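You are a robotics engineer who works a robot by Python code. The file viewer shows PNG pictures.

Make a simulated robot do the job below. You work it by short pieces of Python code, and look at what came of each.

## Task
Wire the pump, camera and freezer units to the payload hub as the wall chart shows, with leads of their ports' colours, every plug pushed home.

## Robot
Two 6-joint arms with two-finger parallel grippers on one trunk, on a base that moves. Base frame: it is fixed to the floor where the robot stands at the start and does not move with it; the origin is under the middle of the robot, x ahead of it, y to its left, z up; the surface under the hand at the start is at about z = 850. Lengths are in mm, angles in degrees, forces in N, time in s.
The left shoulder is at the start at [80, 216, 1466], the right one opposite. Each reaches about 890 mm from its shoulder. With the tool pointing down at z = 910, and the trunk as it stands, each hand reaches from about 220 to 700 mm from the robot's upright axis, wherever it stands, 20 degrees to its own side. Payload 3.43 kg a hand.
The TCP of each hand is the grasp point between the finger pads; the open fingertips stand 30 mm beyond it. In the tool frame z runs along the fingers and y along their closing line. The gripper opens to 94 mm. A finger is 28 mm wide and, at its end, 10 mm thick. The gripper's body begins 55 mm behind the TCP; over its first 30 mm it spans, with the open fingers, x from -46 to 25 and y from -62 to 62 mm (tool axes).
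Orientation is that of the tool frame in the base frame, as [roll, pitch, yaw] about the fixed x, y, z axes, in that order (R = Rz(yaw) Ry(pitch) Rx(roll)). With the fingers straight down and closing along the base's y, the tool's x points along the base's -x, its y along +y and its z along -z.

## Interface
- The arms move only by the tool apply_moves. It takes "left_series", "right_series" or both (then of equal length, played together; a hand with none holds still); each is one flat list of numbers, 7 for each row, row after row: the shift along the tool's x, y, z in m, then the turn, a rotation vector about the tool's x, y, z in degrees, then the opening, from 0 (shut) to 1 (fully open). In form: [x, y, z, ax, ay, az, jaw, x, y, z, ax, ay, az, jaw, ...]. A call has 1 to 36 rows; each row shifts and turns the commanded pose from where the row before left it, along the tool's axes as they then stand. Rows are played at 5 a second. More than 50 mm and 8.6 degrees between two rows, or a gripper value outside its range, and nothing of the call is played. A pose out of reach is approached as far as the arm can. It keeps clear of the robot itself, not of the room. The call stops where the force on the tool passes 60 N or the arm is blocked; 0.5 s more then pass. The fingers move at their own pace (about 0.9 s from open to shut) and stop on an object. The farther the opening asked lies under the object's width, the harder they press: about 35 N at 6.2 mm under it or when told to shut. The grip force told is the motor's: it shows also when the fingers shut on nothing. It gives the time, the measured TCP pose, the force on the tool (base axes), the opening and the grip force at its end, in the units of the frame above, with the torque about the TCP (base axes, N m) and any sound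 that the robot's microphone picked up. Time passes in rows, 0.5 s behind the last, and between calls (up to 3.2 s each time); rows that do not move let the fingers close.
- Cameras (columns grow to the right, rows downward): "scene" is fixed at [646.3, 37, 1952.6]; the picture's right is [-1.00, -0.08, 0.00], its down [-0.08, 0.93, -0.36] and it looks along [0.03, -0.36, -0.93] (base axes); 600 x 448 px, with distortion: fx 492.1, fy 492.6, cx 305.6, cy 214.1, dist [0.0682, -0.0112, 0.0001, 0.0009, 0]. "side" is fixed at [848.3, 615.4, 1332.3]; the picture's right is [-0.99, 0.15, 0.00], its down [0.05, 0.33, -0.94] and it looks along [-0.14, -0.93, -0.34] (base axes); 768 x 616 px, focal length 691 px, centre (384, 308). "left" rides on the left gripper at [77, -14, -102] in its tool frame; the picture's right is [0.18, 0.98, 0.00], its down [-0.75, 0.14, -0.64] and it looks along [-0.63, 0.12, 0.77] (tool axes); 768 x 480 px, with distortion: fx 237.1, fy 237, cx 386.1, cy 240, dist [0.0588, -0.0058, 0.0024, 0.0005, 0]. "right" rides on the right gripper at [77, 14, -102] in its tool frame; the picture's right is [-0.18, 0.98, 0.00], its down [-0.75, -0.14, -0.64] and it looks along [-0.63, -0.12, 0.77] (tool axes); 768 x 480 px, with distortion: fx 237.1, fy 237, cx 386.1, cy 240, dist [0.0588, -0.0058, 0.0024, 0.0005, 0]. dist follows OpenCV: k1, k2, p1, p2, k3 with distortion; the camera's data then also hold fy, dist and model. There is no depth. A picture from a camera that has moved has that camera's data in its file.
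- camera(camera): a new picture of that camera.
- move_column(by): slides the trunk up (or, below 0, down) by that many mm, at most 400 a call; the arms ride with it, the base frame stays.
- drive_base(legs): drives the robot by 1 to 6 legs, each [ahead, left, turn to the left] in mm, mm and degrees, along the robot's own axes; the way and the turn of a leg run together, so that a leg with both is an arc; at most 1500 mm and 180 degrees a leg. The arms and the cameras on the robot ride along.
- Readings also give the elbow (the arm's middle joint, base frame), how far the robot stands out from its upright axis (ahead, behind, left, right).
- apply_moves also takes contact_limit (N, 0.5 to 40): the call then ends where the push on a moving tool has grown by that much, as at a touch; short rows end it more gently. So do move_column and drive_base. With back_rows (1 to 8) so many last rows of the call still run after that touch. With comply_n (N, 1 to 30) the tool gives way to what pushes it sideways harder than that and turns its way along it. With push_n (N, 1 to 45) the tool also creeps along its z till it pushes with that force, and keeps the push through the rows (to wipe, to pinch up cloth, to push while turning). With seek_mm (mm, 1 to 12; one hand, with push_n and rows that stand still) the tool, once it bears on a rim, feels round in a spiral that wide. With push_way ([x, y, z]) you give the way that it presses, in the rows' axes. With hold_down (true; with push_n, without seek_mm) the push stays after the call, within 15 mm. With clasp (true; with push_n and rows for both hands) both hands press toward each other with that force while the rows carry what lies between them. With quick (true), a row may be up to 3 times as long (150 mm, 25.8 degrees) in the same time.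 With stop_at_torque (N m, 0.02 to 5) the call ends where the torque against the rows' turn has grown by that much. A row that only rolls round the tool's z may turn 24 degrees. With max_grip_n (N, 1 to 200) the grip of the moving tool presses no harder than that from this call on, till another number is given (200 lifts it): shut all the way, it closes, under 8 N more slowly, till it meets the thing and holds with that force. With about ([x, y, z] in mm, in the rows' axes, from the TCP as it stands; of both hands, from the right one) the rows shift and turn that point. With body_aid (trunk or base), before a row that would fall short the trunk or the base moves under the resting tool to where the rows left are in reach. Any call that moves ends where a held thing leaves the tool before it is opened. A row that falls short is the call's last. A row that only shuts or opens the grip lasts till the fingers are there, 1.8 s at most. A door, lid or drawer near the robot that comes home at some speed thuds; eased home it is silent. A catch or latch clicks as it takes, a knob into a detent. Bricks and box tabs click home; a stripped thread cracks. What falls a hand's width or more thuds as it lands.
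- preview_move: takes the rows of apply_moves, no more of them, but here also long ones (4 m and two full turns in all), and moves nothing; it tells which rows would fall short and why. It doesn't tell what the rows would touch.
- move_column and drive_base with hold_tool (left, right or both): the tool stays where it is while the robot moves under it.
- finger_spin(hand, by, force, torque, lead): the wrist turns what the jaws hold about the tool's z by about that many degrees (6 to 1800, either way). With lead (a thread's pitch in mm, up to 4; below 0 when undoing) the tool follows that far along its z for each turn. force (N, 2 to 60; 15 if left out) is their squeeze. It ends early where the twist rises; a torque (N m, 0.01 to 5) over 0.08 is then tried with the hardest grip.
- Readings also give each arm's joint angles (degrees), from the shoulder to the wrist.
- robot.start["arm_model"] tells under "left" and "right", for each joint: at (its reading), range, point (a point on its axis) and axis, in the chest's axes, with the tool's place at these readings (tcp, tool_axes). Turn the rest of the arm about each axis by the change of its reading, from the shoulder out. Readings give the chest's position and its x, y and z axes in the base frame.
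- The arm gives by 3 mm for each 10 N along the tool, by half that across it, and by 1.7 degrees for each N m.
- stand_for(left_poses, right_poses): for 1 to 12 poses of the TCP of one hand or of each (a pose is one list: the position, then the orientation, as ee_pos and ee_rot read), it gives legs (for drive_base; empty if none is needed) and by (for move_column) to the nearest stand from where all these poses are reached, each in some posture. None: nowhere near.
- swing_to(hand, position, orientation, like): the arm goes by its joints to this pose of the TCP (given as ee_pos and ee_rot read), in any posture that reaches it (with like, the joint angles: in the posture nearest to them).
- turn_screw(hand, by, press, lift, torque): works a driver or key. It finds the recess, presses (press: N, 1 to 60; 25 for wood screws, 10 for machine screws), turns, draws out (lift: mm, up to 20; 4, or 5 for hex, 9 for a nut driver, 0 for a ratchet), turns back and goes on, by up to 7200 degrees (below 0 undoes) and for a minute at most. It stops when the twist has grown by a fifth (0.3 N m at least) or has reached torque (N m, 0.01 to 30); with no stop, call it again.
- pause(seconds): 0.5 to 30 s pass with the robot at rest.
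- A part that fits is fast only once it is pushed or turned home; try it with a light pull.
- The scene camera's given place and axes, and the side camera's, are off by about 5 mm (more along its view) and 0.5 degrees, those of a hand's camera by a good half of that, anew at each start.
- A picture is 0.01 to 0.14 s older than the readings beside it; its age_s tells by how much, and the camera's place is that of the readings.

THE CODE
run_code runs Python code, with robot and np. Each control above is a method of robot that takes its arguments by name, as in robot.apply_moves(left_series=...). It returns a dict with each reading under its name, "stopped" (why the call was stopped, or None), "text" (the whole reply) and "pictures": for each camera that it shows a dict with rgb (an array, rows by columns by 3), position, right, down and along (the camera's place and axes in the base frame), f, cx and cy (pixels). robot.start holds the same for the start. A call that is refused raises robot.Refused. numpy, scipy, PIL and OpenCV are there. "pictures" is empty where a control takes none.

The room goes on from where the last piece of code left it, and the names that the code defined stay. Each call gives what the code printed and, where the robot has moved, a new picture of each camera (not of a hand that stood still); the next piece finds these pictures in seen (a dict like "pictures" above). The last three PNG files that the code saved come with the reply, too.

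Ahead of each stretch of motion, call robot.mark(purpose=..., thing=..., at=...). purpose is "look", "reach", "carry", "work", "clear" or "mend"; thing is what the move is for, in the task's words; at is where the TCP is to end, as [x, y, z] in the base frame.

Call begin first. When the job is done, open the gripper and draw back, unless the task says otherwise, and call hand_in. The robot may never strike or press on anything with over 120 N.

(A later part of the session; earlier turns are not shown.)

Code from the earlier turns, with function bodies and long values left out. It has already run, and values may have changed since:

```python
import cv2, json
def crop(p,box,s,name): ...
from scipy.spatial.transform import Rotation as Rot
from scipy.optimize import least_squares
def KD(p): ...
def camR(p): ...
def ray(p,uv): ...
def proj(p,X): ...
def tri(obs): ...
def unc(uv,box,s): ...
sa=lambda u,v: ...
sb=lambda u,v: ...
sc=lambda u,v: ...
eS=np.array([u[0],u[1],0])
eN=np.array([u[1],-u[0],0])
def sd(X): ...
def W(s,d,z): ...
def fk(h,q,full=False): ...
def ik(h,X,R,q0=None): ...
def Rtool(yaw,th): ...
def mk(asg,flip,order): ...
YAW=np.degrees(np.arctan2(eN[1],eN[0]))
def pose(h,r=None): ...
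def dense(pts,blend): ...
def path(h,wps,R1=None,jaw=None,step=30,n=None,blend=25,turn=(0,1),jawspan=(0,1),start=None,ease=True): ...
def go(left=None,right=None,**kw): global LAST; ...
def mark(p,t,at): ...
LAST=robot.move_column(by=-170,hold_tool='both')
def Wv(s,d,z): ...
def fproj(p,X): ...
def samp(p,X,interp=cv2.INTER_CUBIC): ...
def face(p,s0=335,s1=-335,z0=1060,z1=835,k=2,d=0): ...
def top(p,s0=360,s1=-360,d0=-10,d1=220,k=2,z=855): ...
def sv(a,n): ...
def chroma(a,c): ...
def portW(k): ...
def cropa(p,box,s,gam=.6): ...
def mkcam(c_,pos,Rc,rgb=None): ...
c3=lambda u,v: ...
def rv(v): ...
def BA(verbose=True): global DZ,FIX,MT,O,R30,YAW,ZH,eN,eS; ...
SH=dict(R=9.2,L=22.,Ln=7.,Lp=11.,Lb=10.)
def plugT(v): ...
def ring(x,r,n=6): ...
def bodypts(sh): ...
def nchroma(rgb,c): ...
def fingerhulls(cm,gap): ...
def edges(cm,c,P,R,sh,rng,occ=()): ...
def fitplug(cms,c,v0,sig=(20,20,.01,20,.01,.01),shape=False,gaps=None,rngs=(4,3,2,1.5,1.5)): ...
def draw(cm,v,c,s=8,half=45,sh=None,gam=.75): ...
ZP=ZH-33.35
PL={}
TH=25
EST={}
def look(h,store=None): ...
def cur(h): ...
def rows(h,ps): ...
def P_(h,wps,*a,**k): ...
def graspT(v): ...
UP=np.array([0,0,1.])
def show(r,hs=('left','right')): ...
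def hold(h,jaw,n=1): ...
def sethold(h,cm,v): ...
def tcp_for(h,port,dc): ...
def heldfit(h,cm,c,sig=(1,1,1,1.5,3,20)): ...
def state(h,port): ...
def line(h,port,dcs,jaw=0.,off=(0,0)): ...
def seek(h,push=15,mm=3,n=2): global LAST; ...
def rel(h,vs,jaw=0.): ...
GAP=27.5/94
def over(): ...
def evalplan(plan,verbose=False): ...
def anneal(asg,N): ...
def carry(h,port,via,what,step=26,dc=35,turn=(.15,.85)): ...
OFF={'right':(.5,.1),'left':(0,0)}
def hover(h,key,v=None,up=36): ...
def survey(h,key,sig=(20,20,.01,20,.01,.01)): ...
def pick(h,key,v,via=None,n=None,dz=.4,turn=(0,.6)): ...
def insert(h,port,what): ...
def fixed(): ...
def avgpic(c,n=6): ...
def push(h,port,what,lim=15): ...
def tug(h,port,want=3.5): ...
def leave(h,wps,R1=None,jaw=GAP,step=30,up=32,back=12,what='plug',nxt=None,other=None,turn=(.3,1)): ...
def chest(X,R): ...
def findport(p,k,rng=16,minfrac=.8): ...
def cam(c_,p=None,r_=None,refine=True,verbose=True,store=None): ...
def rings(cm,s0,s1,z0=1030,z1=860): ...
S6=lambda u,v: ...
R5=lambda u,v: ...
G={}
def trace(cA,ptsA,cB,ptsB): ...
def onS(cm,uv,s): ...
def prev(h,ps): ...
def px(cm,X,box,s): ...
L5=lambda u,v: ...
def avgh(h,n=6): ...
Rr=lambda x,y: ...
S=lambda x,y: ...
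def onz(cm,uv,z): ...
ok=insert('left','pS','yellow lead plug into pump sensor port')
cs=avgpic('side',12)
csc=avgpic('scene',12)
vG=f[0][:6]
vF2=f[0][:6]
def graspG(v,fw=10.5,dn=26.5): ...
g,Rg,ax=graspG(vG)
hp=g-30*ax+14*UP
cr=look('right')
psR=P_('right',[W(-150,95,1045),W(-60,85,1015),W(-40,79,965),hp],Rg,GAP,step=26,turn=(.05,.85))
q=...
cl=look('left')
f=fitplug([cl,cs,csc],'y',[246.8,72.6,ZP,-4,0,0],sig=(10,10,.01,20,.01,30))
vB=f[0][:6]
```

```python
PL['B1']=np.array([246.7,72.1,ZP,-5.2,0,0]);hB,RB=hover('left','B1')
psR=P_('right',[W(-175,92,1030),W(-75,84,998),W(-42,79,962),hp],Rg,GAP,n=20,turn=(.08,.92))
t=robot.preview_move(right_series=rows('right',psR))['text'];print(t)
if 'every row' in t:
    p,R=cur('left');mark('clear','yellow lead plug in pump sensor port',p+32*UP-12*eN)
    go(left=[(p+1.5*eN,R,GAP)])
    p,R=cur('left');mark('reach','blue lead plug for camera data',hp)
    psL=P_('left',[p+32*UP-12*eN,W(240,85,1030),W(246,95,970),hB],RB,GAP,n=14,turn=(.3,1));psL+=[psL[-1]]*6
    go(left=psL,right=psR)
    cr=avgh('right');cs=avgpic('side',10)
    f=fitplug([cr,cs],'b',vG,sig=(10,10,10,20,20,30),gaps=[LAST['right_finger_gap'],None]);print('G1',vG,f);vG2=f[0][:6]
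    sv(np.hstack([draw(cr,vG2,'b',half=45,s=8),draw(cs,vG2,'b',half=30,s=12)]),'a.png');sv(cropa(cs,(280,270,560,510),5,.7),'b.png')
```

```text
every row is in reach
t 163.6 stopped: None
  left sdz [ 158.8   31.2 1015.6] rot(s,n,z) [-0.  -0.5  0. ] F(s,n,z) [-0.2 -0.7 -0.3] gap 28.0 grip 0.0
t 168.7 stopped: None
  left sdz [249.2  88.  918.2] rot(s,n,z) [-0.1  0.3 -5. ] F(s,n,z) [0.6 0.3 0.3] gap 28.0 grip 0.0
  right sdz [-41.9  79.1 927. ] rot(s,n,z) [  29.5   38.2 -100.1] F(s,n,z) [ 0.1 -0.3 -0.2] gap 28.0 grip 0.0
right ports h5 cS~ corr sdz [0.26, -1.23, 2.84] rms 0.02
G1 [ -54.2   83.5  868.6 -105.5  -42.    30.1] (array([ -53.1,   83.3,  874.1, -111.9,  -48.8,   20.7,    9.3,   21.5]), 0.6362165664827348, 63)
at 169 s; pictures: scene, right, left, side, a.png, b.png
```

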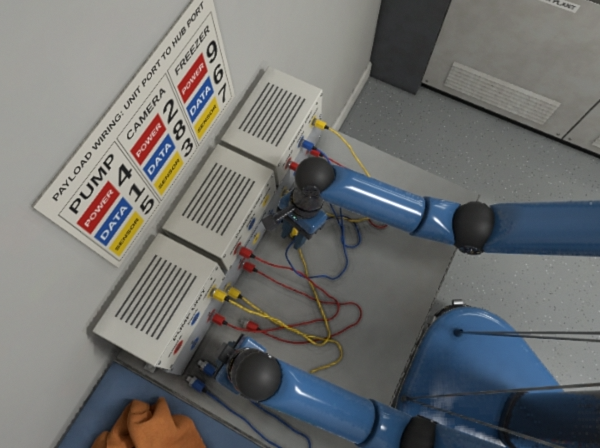

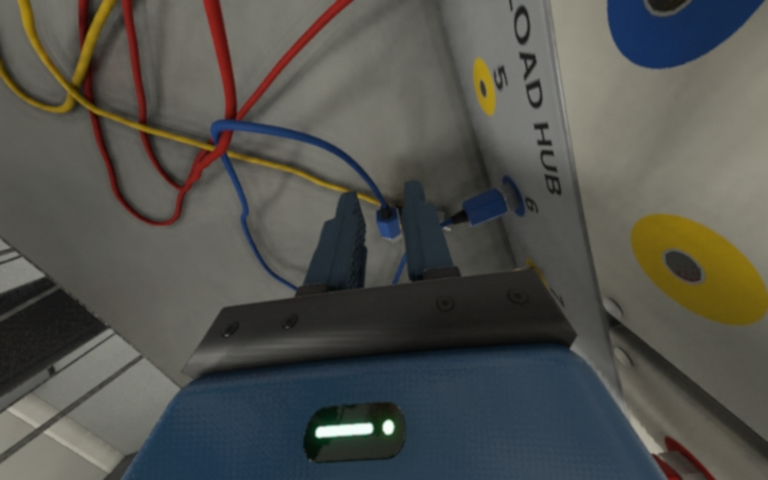

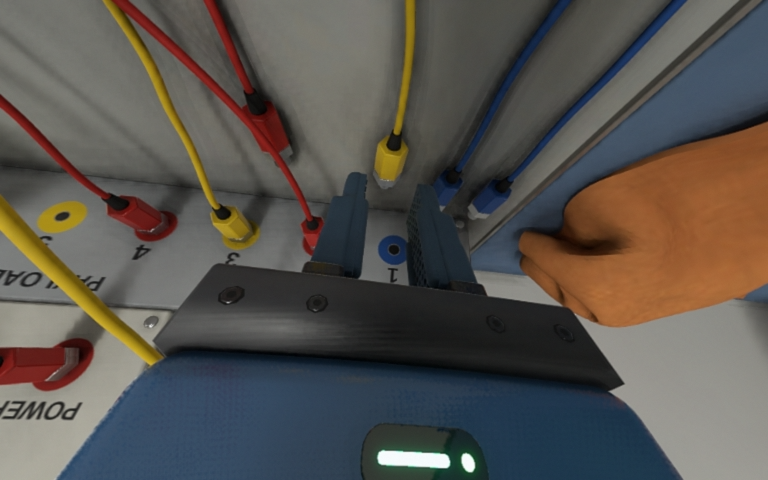

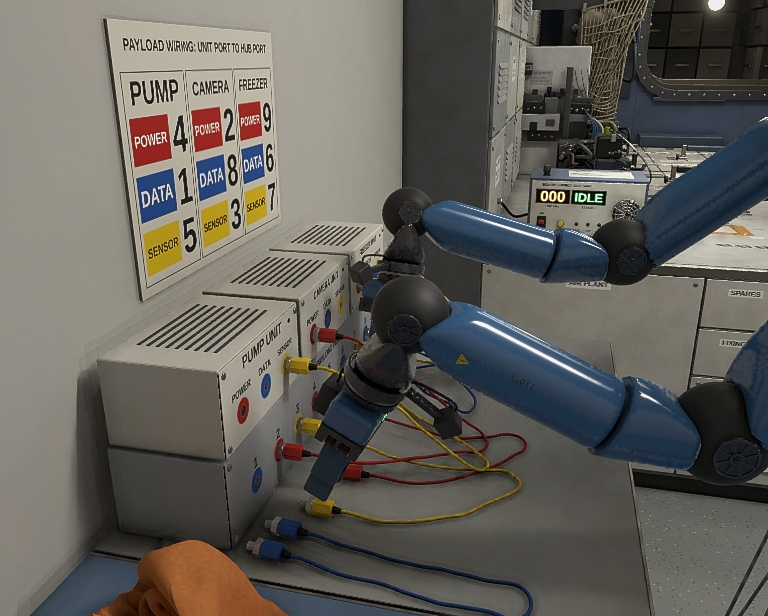

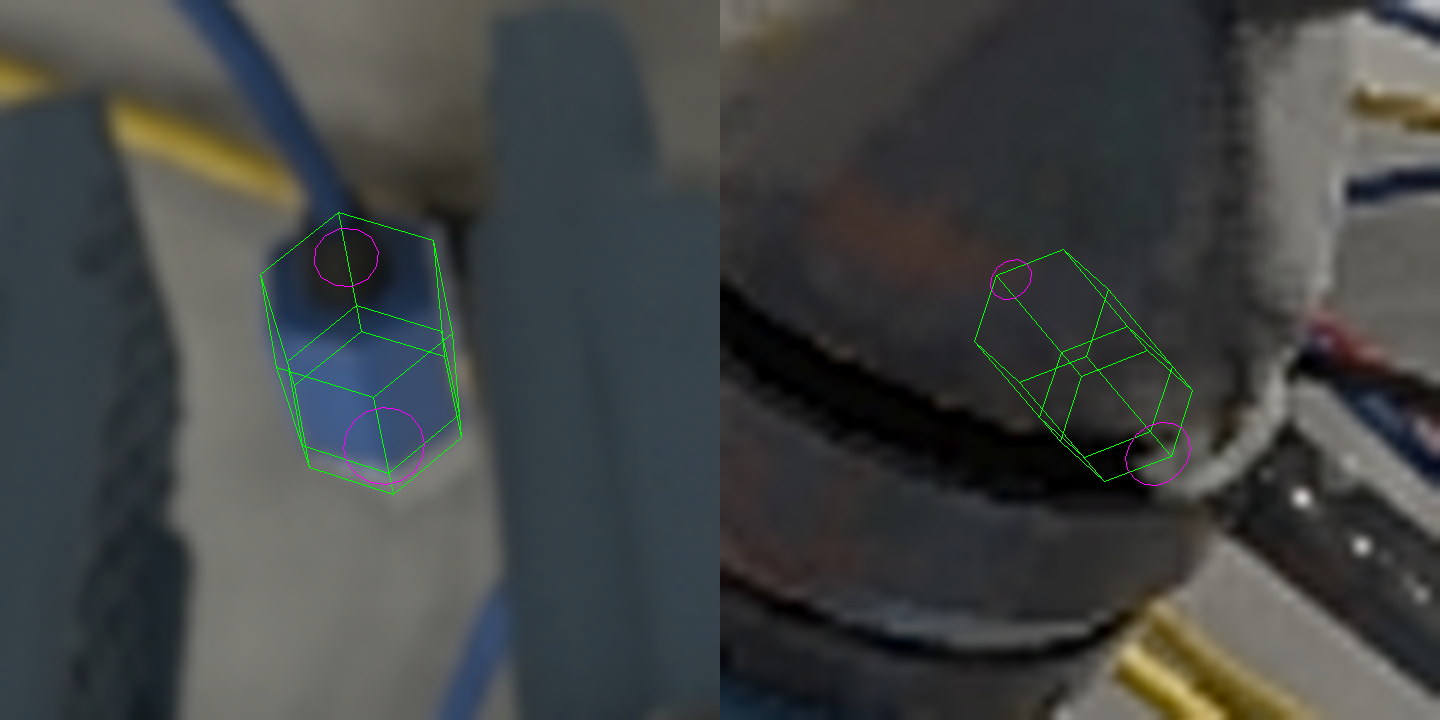

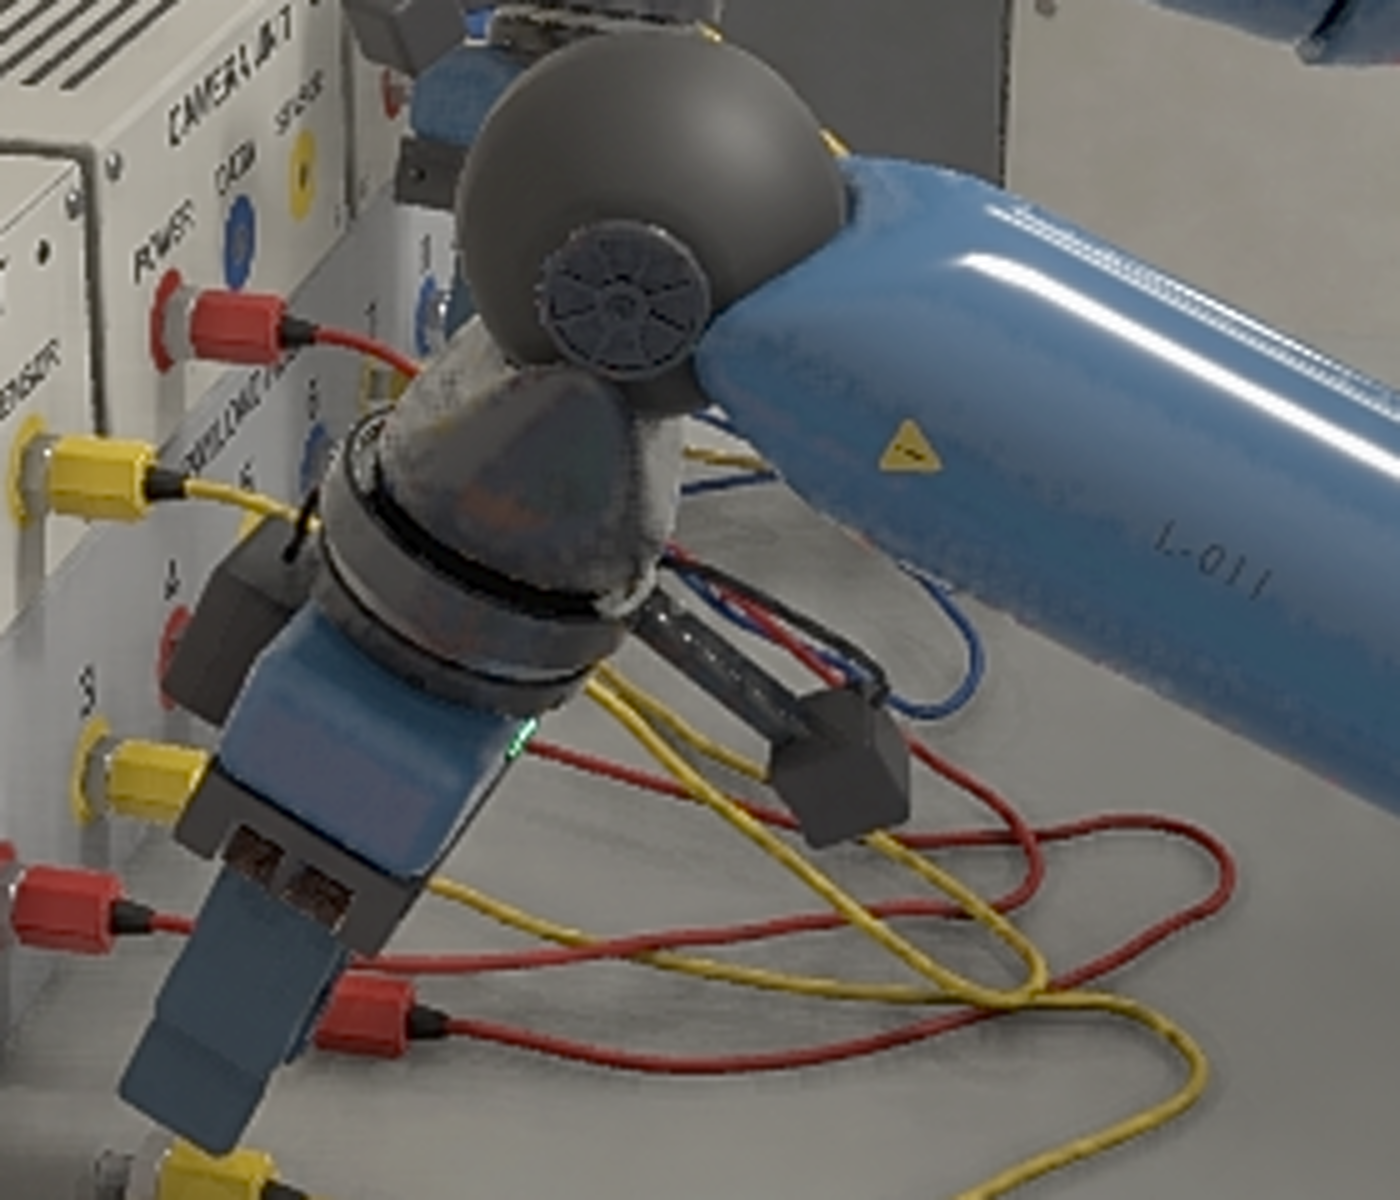

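```python
csc=avgpic('scene',10)
f=fitplug([cr],'b',vG,sig=(1.,1.5,.5,4,3,10),gaps=[LAST['right_finger_gap']]);print('G1',vG,f);vG2=f[0][:6]
sv(np.hstack([draw(cr,vG,'b',half=35,s=10),draw(cr,vG2,'b',half=35,s=10)]),'a.png')
a=cropa(cr,(420,0,768,348),3.5,.7).copy()
for k in ['h5','h6','cS','cD']:
    th=np.linspace(0,2*np.pi,60);X=portW(k)+14.05*(np.cos(th)[:,None]*eS+np.sin(th)[:,None]*UP)
    cv2.polylines(a,[((fproj(cr,X)-[420,0]+.5)*3.5-.5).round().astype(np.int32)],True,(0,255,0),1)
sv(a,'b.png');print(sd(cr['tcp']))
```

```text
G1 [ -54.2   83.5  868.6 -105.5  -42.    30.1] (array([ -54.4,   84.3,  868.3, -109.4,  -42.6,   23.9,    9.3,   21.5]), 0.35101476552837124, 58)
[-41.7  77.9 929.8]
at 169 s; pictures: a.png, b.png
```

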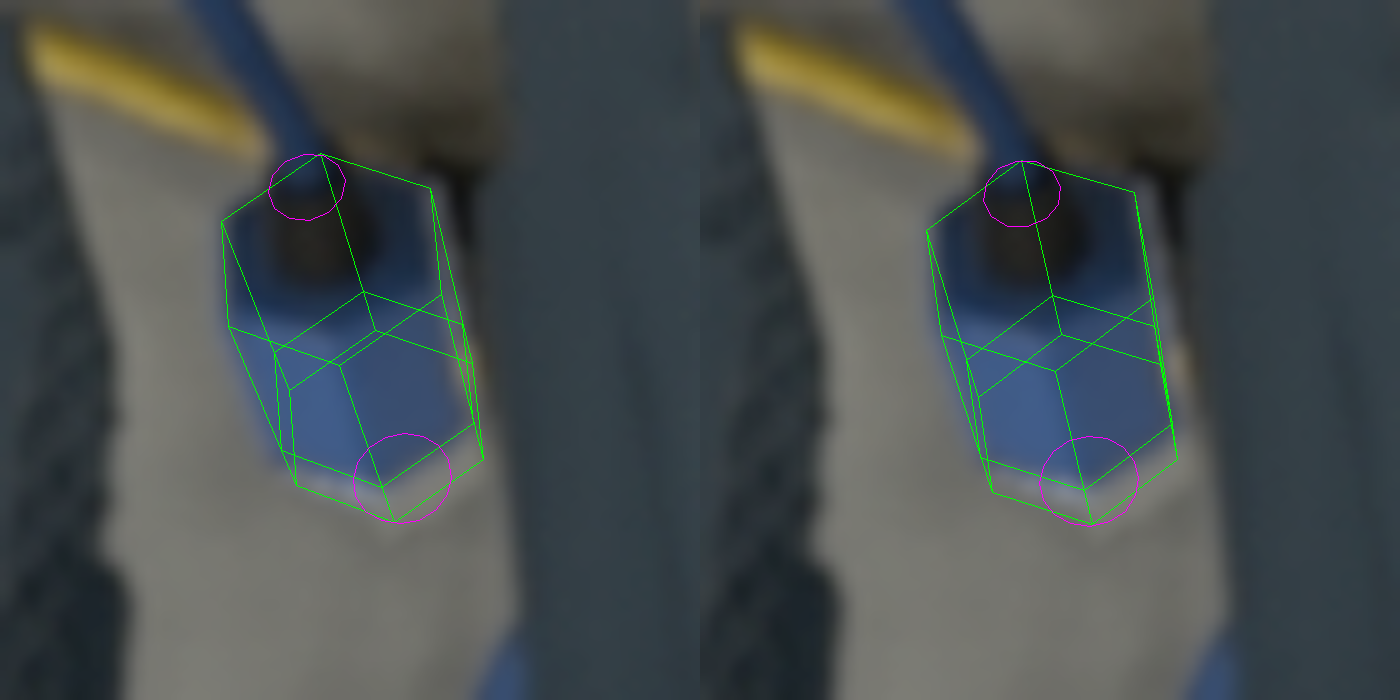

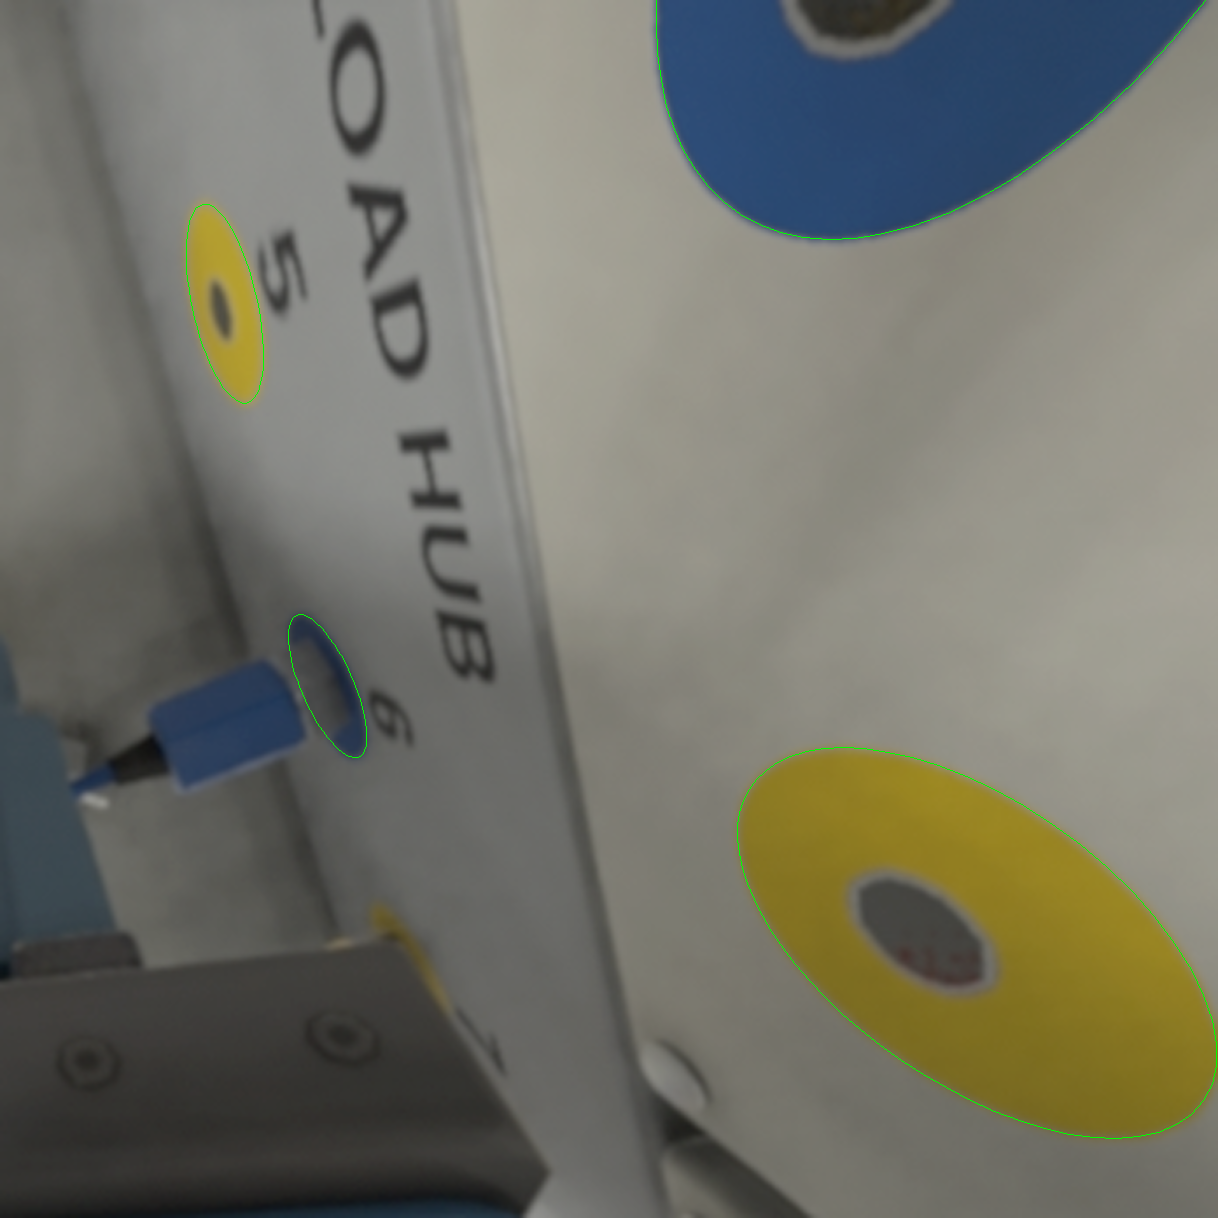

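```python
vG=np.array([-54.4,84.1,868.4,-108,-42.4,30]);g,Rg,ax=graspG(vG)
cr=look('right');mark('reach','blue lead plug for camera data',g)
go(right=P_('right',[g-16*ax+3*UP,g],Rg,GAP,n=5,blend=8,turn=(0,.5))+[(g,Rg,GAP)])
cr=avgh('right');EST['right']=(LAST['time'],cr['tcp'],cr['R'])
f=fitplug([cr],'b',vG,sig=(1.,1.5,.5,4,3,10),gaps=[LAST['right_finger_gap']]);print('G1',vG,f);vG2=f[0][:6]
print('tcp',sd(cr['tcp']),'want',sd(g))
sv(np.hstack([draw(cr,vG,'b',half=45,s=8),draw(cr,vG2,'b',half=45,s=8)]),'a.png')
```

```text
right ports h5 cS~ corr sdz [0.26, -1.23, 2.83] rms 0.02
t 170.2 stopped: None
  right sdz [-63.4  91.4 897.8] rot(s,n,z) [  28.6   40.  -102. ] F(s,n,z) [ 1.6 -3.3  8.3] gap 27.4 grip 0.0
right ports h6~ h7~ h9~ corr sdz [0.36, -1.47, 0.86] rms 0.10
G1 [ -54.4   84.1  868.4 -108.   -42.4   30. ] (array([ -53.9,   84.1,  868.6, -108.9,  -39.3,   25.9,    9.3,   21.5]), 0.39777287794042976, 74)
tcp [-63.   89.9 898.7] want [-64.   87.2 895. ]
at 170 s; pictures: scene, right, side, a.png
```

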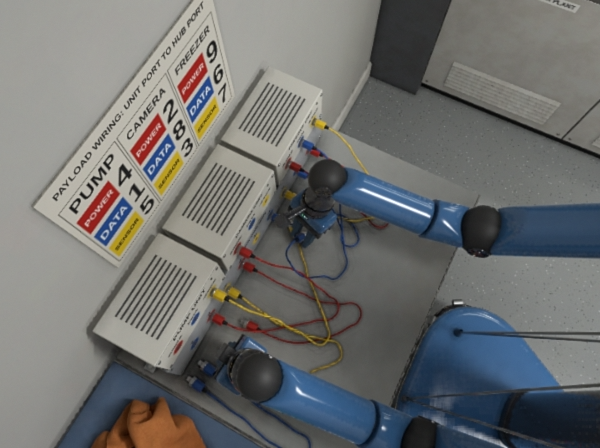

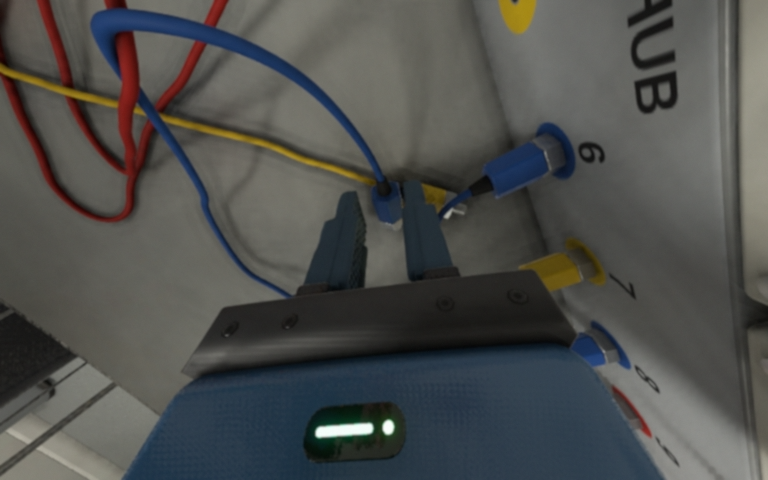

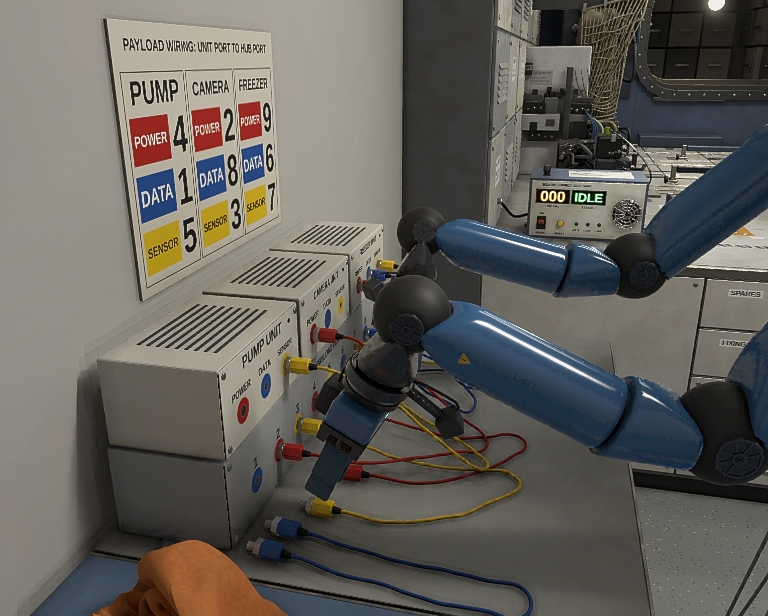

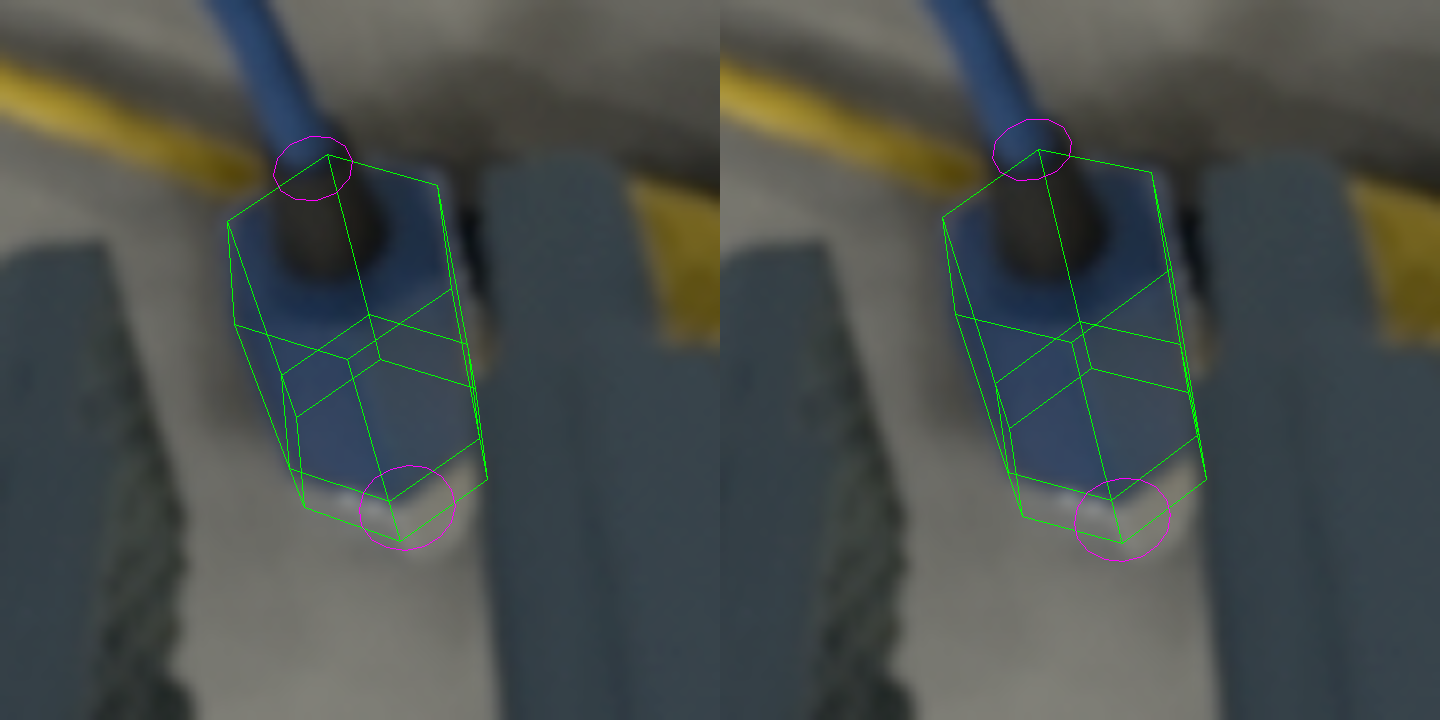

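```python
def graspG2(v,th=40,fw=20,dn=19.3):
    P,Rp=plugT([*v[:5],0]);ax=Rp[:,0];up=Rp[:,2]
    return P-fw*ax+dn*up,Rtool(YAW+v[3],th+v[4]),ax
vG=np.array([-54.2,84.1,868.5,-108,-41.5,30]);g,Rg,ax=graspG2(vG);print(sd(g))
cr=look('right');mark('mend','blue lead plug for camera data, set the grip anew',g)
hd=ax*[1,1,0];hd/=np.linalg.norm(hd)
go(right=P_('right',[g+7*UP-3*hd,g+.5*UP],Rg,GAP,n=5,blend=5,turn=(0,.7))+[(g+.5*UP,Rg,GAP)])
cr=avgh('right');EST['right']=(LAST['time'],cr['tcp'],cr['R'])
f=fitplug([cr],'b',vG,sig=(1.,1.5,.5,4,3,10),gaps=[LAST['right_finger_gap']]);print('G1',vG,f);vG2=f[0][:6]
print('tcp',sd(cr['tcp']),'want',sd(g))
sv(np.hstack([draw(cr,vG,'b',half=45,s=8),draw(cr,vG2,'b',half=45,s=8)]),'a.png')
```

```text
[-52.1  83.4 896.2]
right ports h6~ h7~ h9~ corr sdz [0.38, -1.46, 0.9] rms 0.10
t 171.5 stopped: None
  right sdz [-52.6  85.1 897.7] rot(s,n,z) [  17.9   25.  -106.1] F(s,n,z) [-0.1 -4.4 10.4] gap 27.6 grip 0.1
G1 [ -54.2   84.1  868.5 -108.   -41.5   30. ] (array([ -56.4,   87.7,  867.1, -112.6,  -37.7,   20.4,    9.3,   21.5]), 0.4726022070440688, 69)
tcp [-52.6  85.1 897.7] want [-52.1  83.4 896.2]
at 171 s; pictures: scene, right, side, a.png
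```

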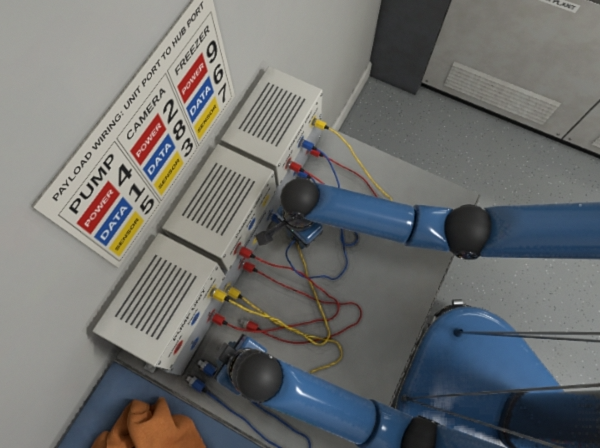

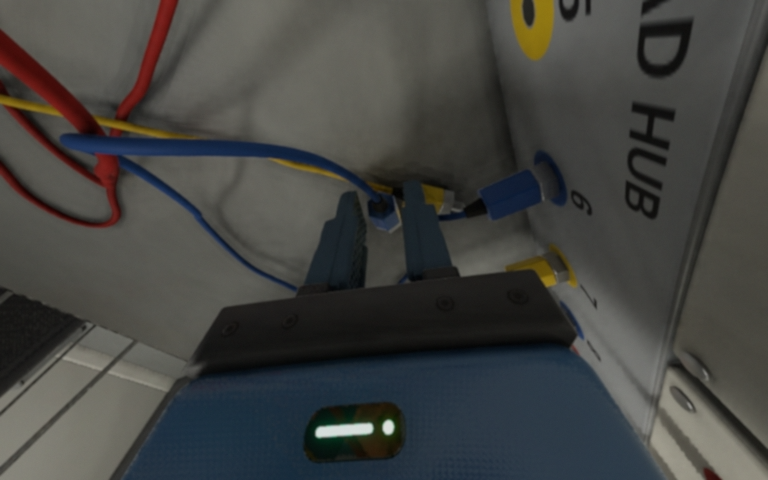

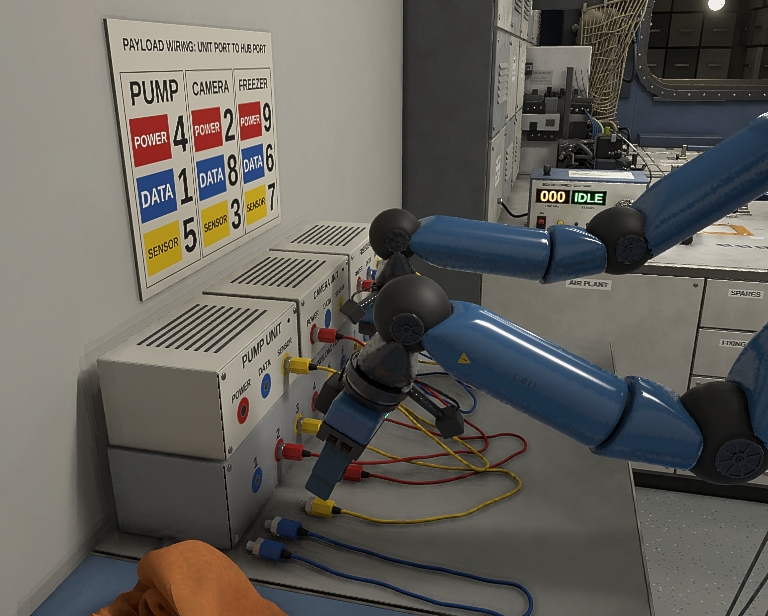

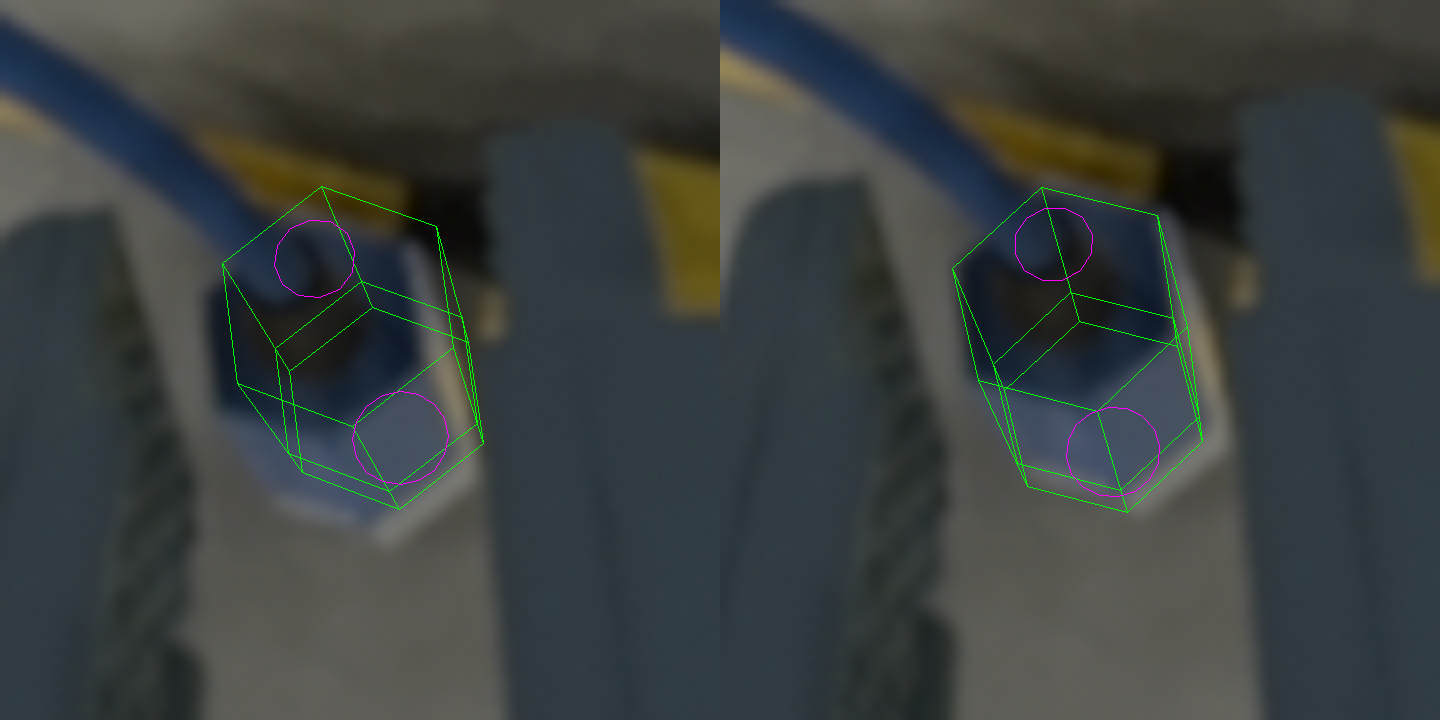

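```python
p,R=cur('right')
go(right=[(p+3.8*UP,R,GAP),(p+3.8*UP,R,GAP)])
cr=avgh('right');EST['right']=(LAST['time'],cr['tcp'],cr['R']);print(LAST['right_mean force'] if 'right_mean force' in LAST else '')
f=fitplug([cr],'b',vG,sig=(3.,3,1,4,3,10),gaps=[LAST['right_finger_gap']],rngs=(5,4,3,2,1.5));print('G1',vG,f);vG2=f[0][:6]
P,Rp=plugT(vG2);print('in tool',cr['R'].T@(P-cr['tcp']),cr['R'].T@Rp[:,0])
sv(np.hstack([draw(cr,vG,'b',half=45,s=8),draw(cr,vG2,'b',half=45,s=8)]),'a.png');crOpen=cr
```

```text
t 171.9 stopped: None
  right sdz [-52.8  85.1 897.8] rot(s,n,z) [  18.1   24.8 -106.1] F(s,n,z) [ 2.1 -3.6  3.7] gap 27.5 grip 0.0

G1 [ -54.2   84.1  868.5 -108.   -41.5   30. ] (array([ -58.3,   88.7,  863.4, -111.8,  -35.4,   22.3,    9.3,   21.5]), 0.3917176287804264, 70)
in tool [-7.2 -1.7 34.2] [-0.8 -0.   0.6]
at 172 s; pictures: scene, side, a.png
```

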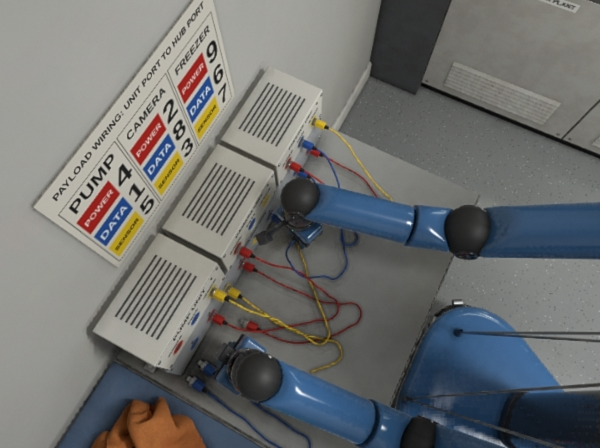

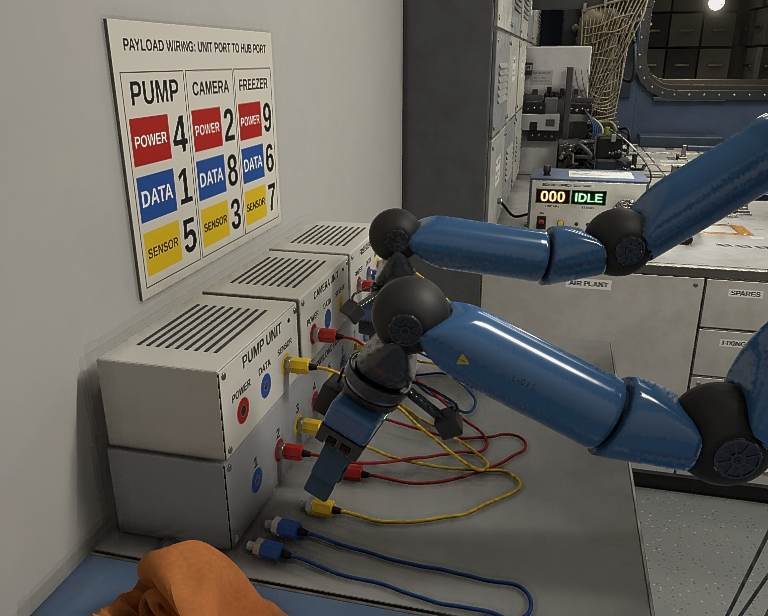

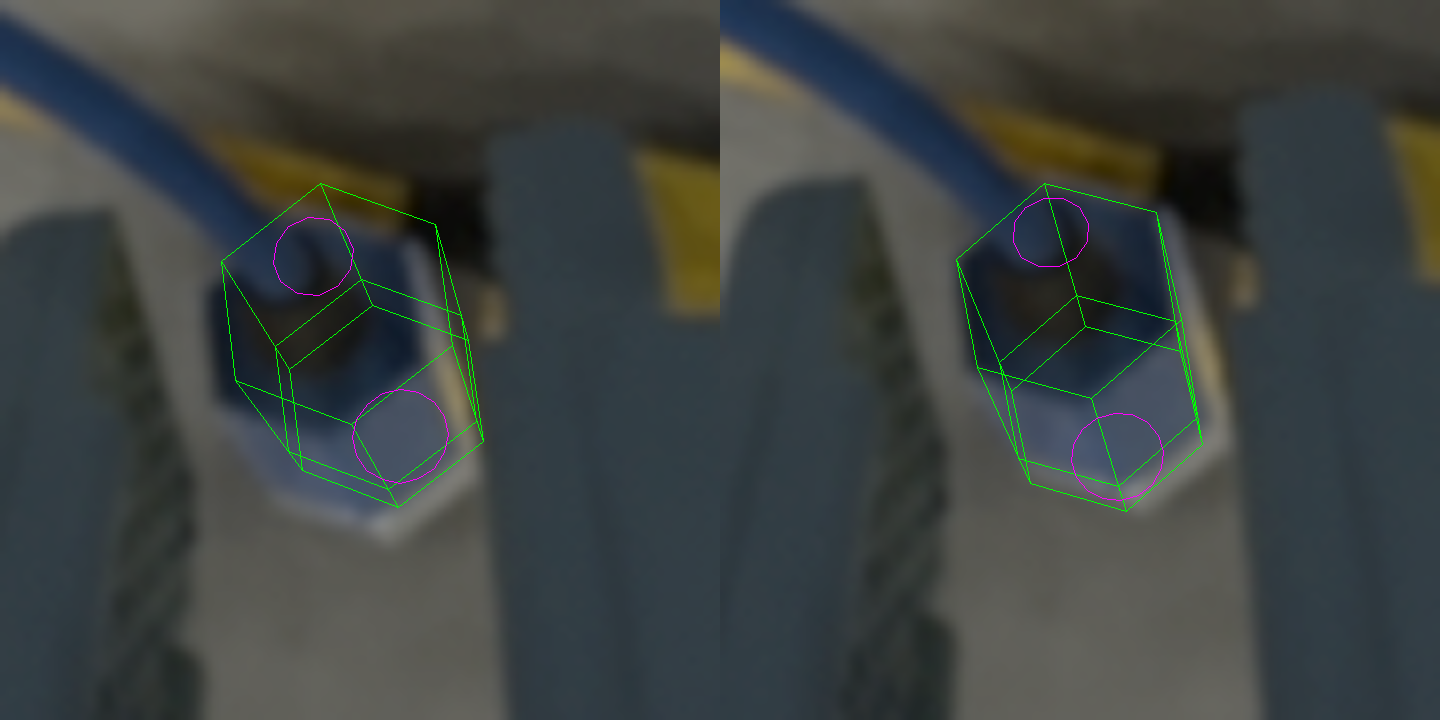

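```python
p,R=cur('right');q=p-2*eN+1*eS+.6*UP
go(right=[(q,R,GAP*.8),(q,R,0.)])
cr=avgh('right',10);EST['right']=(LAST['time'],cr['tcp'],cr['R'])
a=cropa(cr,(350,175,430,255),14,.55);sv(a,'a.png')
```

```text
t 172.8 stopped: None
  right sdz [-53.   86.1 897.2] rot(s,n,z) [  18.    24.9 -106. ] F(s,n,z) [-1.  -0.   3.2] gap 16.1 grip 35.0
at 173 s; pictures: scene, right, side, a.png
```

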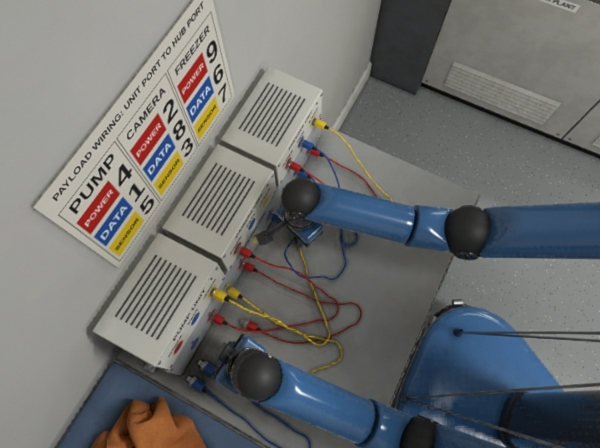

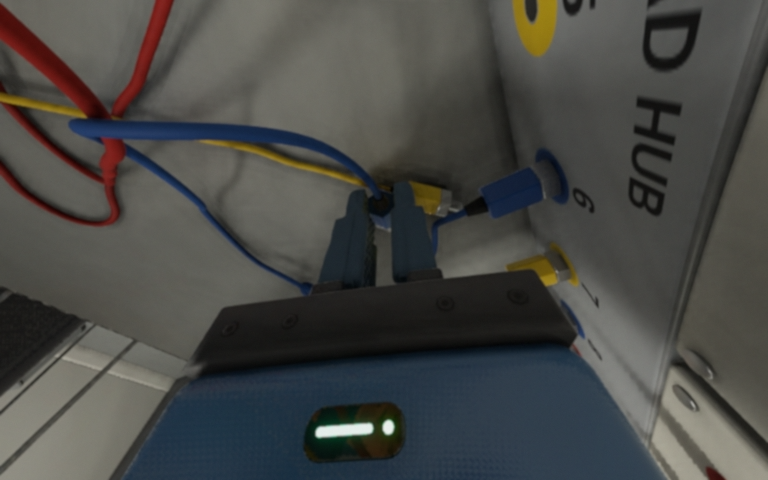

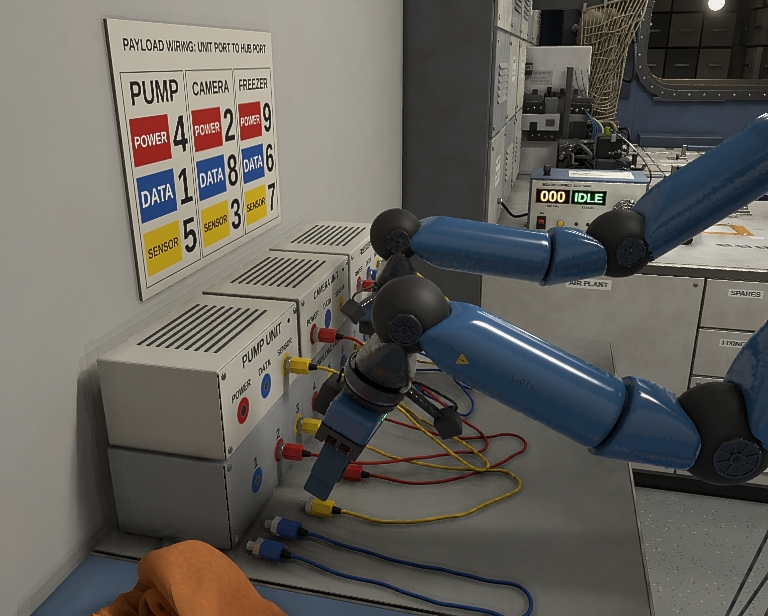

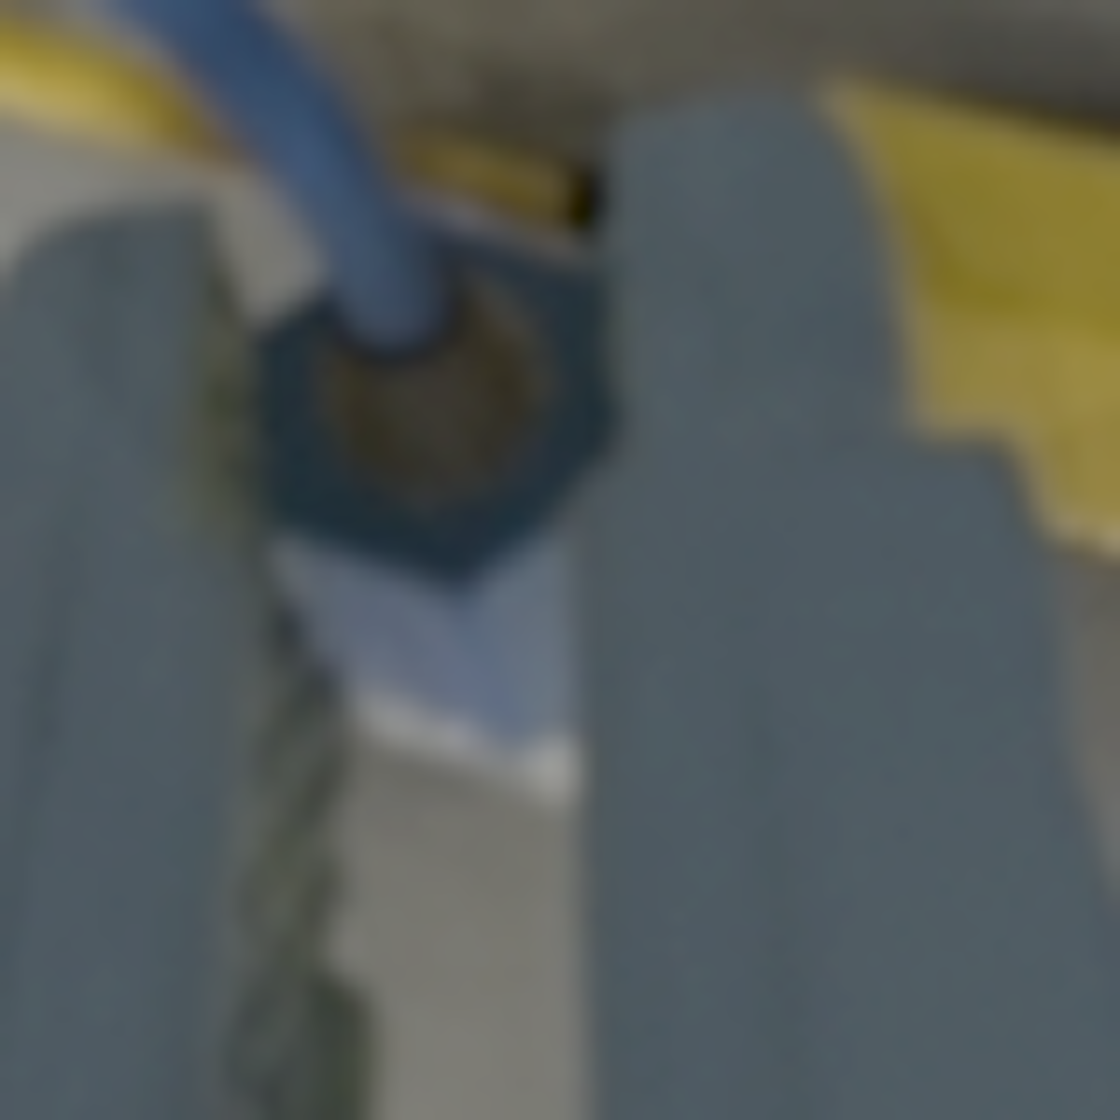

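```python
print(SH)
C=lambda x,y:(350+(x+.5)/14-.5,175+(y+.5)/14-.5)
Lh=SH['L']/2;r=SH['R'];c=r*np.cos(np.pi/6)
# plug frame: x axis, y left, z up
obs=[((-Lh,-c,-r/2),C(255,345)),((-Lh,-c,r/2),C(268,528)),((-Lh,0,r),C(458,590)),((-Lh,c,r/2),C(618,440)),((-Lh,c,-r/2),C(608,265)),((Lh,0,r),C(522,748)),((Lh+SH['Ln'],0,r),C(555,805)),((-Lh-SH['Lb'],0,0),C(385,295))]
def inhand(x,cm):
    Rr_=cm['R']@Rtool(0,x[2]).T@Rot.from_euler('z',x[4],degrees=True).as_matrix()
    return cm['tcp']+cm['R']@np.array([x[0],x[3],x[1]]),Rr_
def res(x):
    P,Rr_=inhand(x,cr)
    return np.r_[np.concatenate([(fproj(cr,P+Rr_@np.array(a))-np.array(b))/.4 for a,b in obs]),(x[1]-30.3)/1.2,x[3]/.3,x[4]/.7]
f=least_squares(res,[-4,30,40,0,0]);print(f.x.round(2),np.round(f.fun,1));xh=f.x
J=f.jac;print(np.sqrt(np.diag(np.linalg.inv(J.T@J))))
```

```text
{'R': 9.3, 'L': 21.5, 'Ln': 7.0, 'Lp': 11.0, 'Lb': 10.0}
[-4.7 32.1 33.1 -0.8  0.6] [-1.7 -2.8 -0.9 -1.  -0.4  0.3  2.2  3.8 -0.4  0.3  2.3  1.4  0.2 -0.8  0.8 -1.2  1.5 -2.5  0.9]
[0.6 0.8 0.6 0.1 0.4]
at 173 s; pictures: none, as the robot has not moved
```

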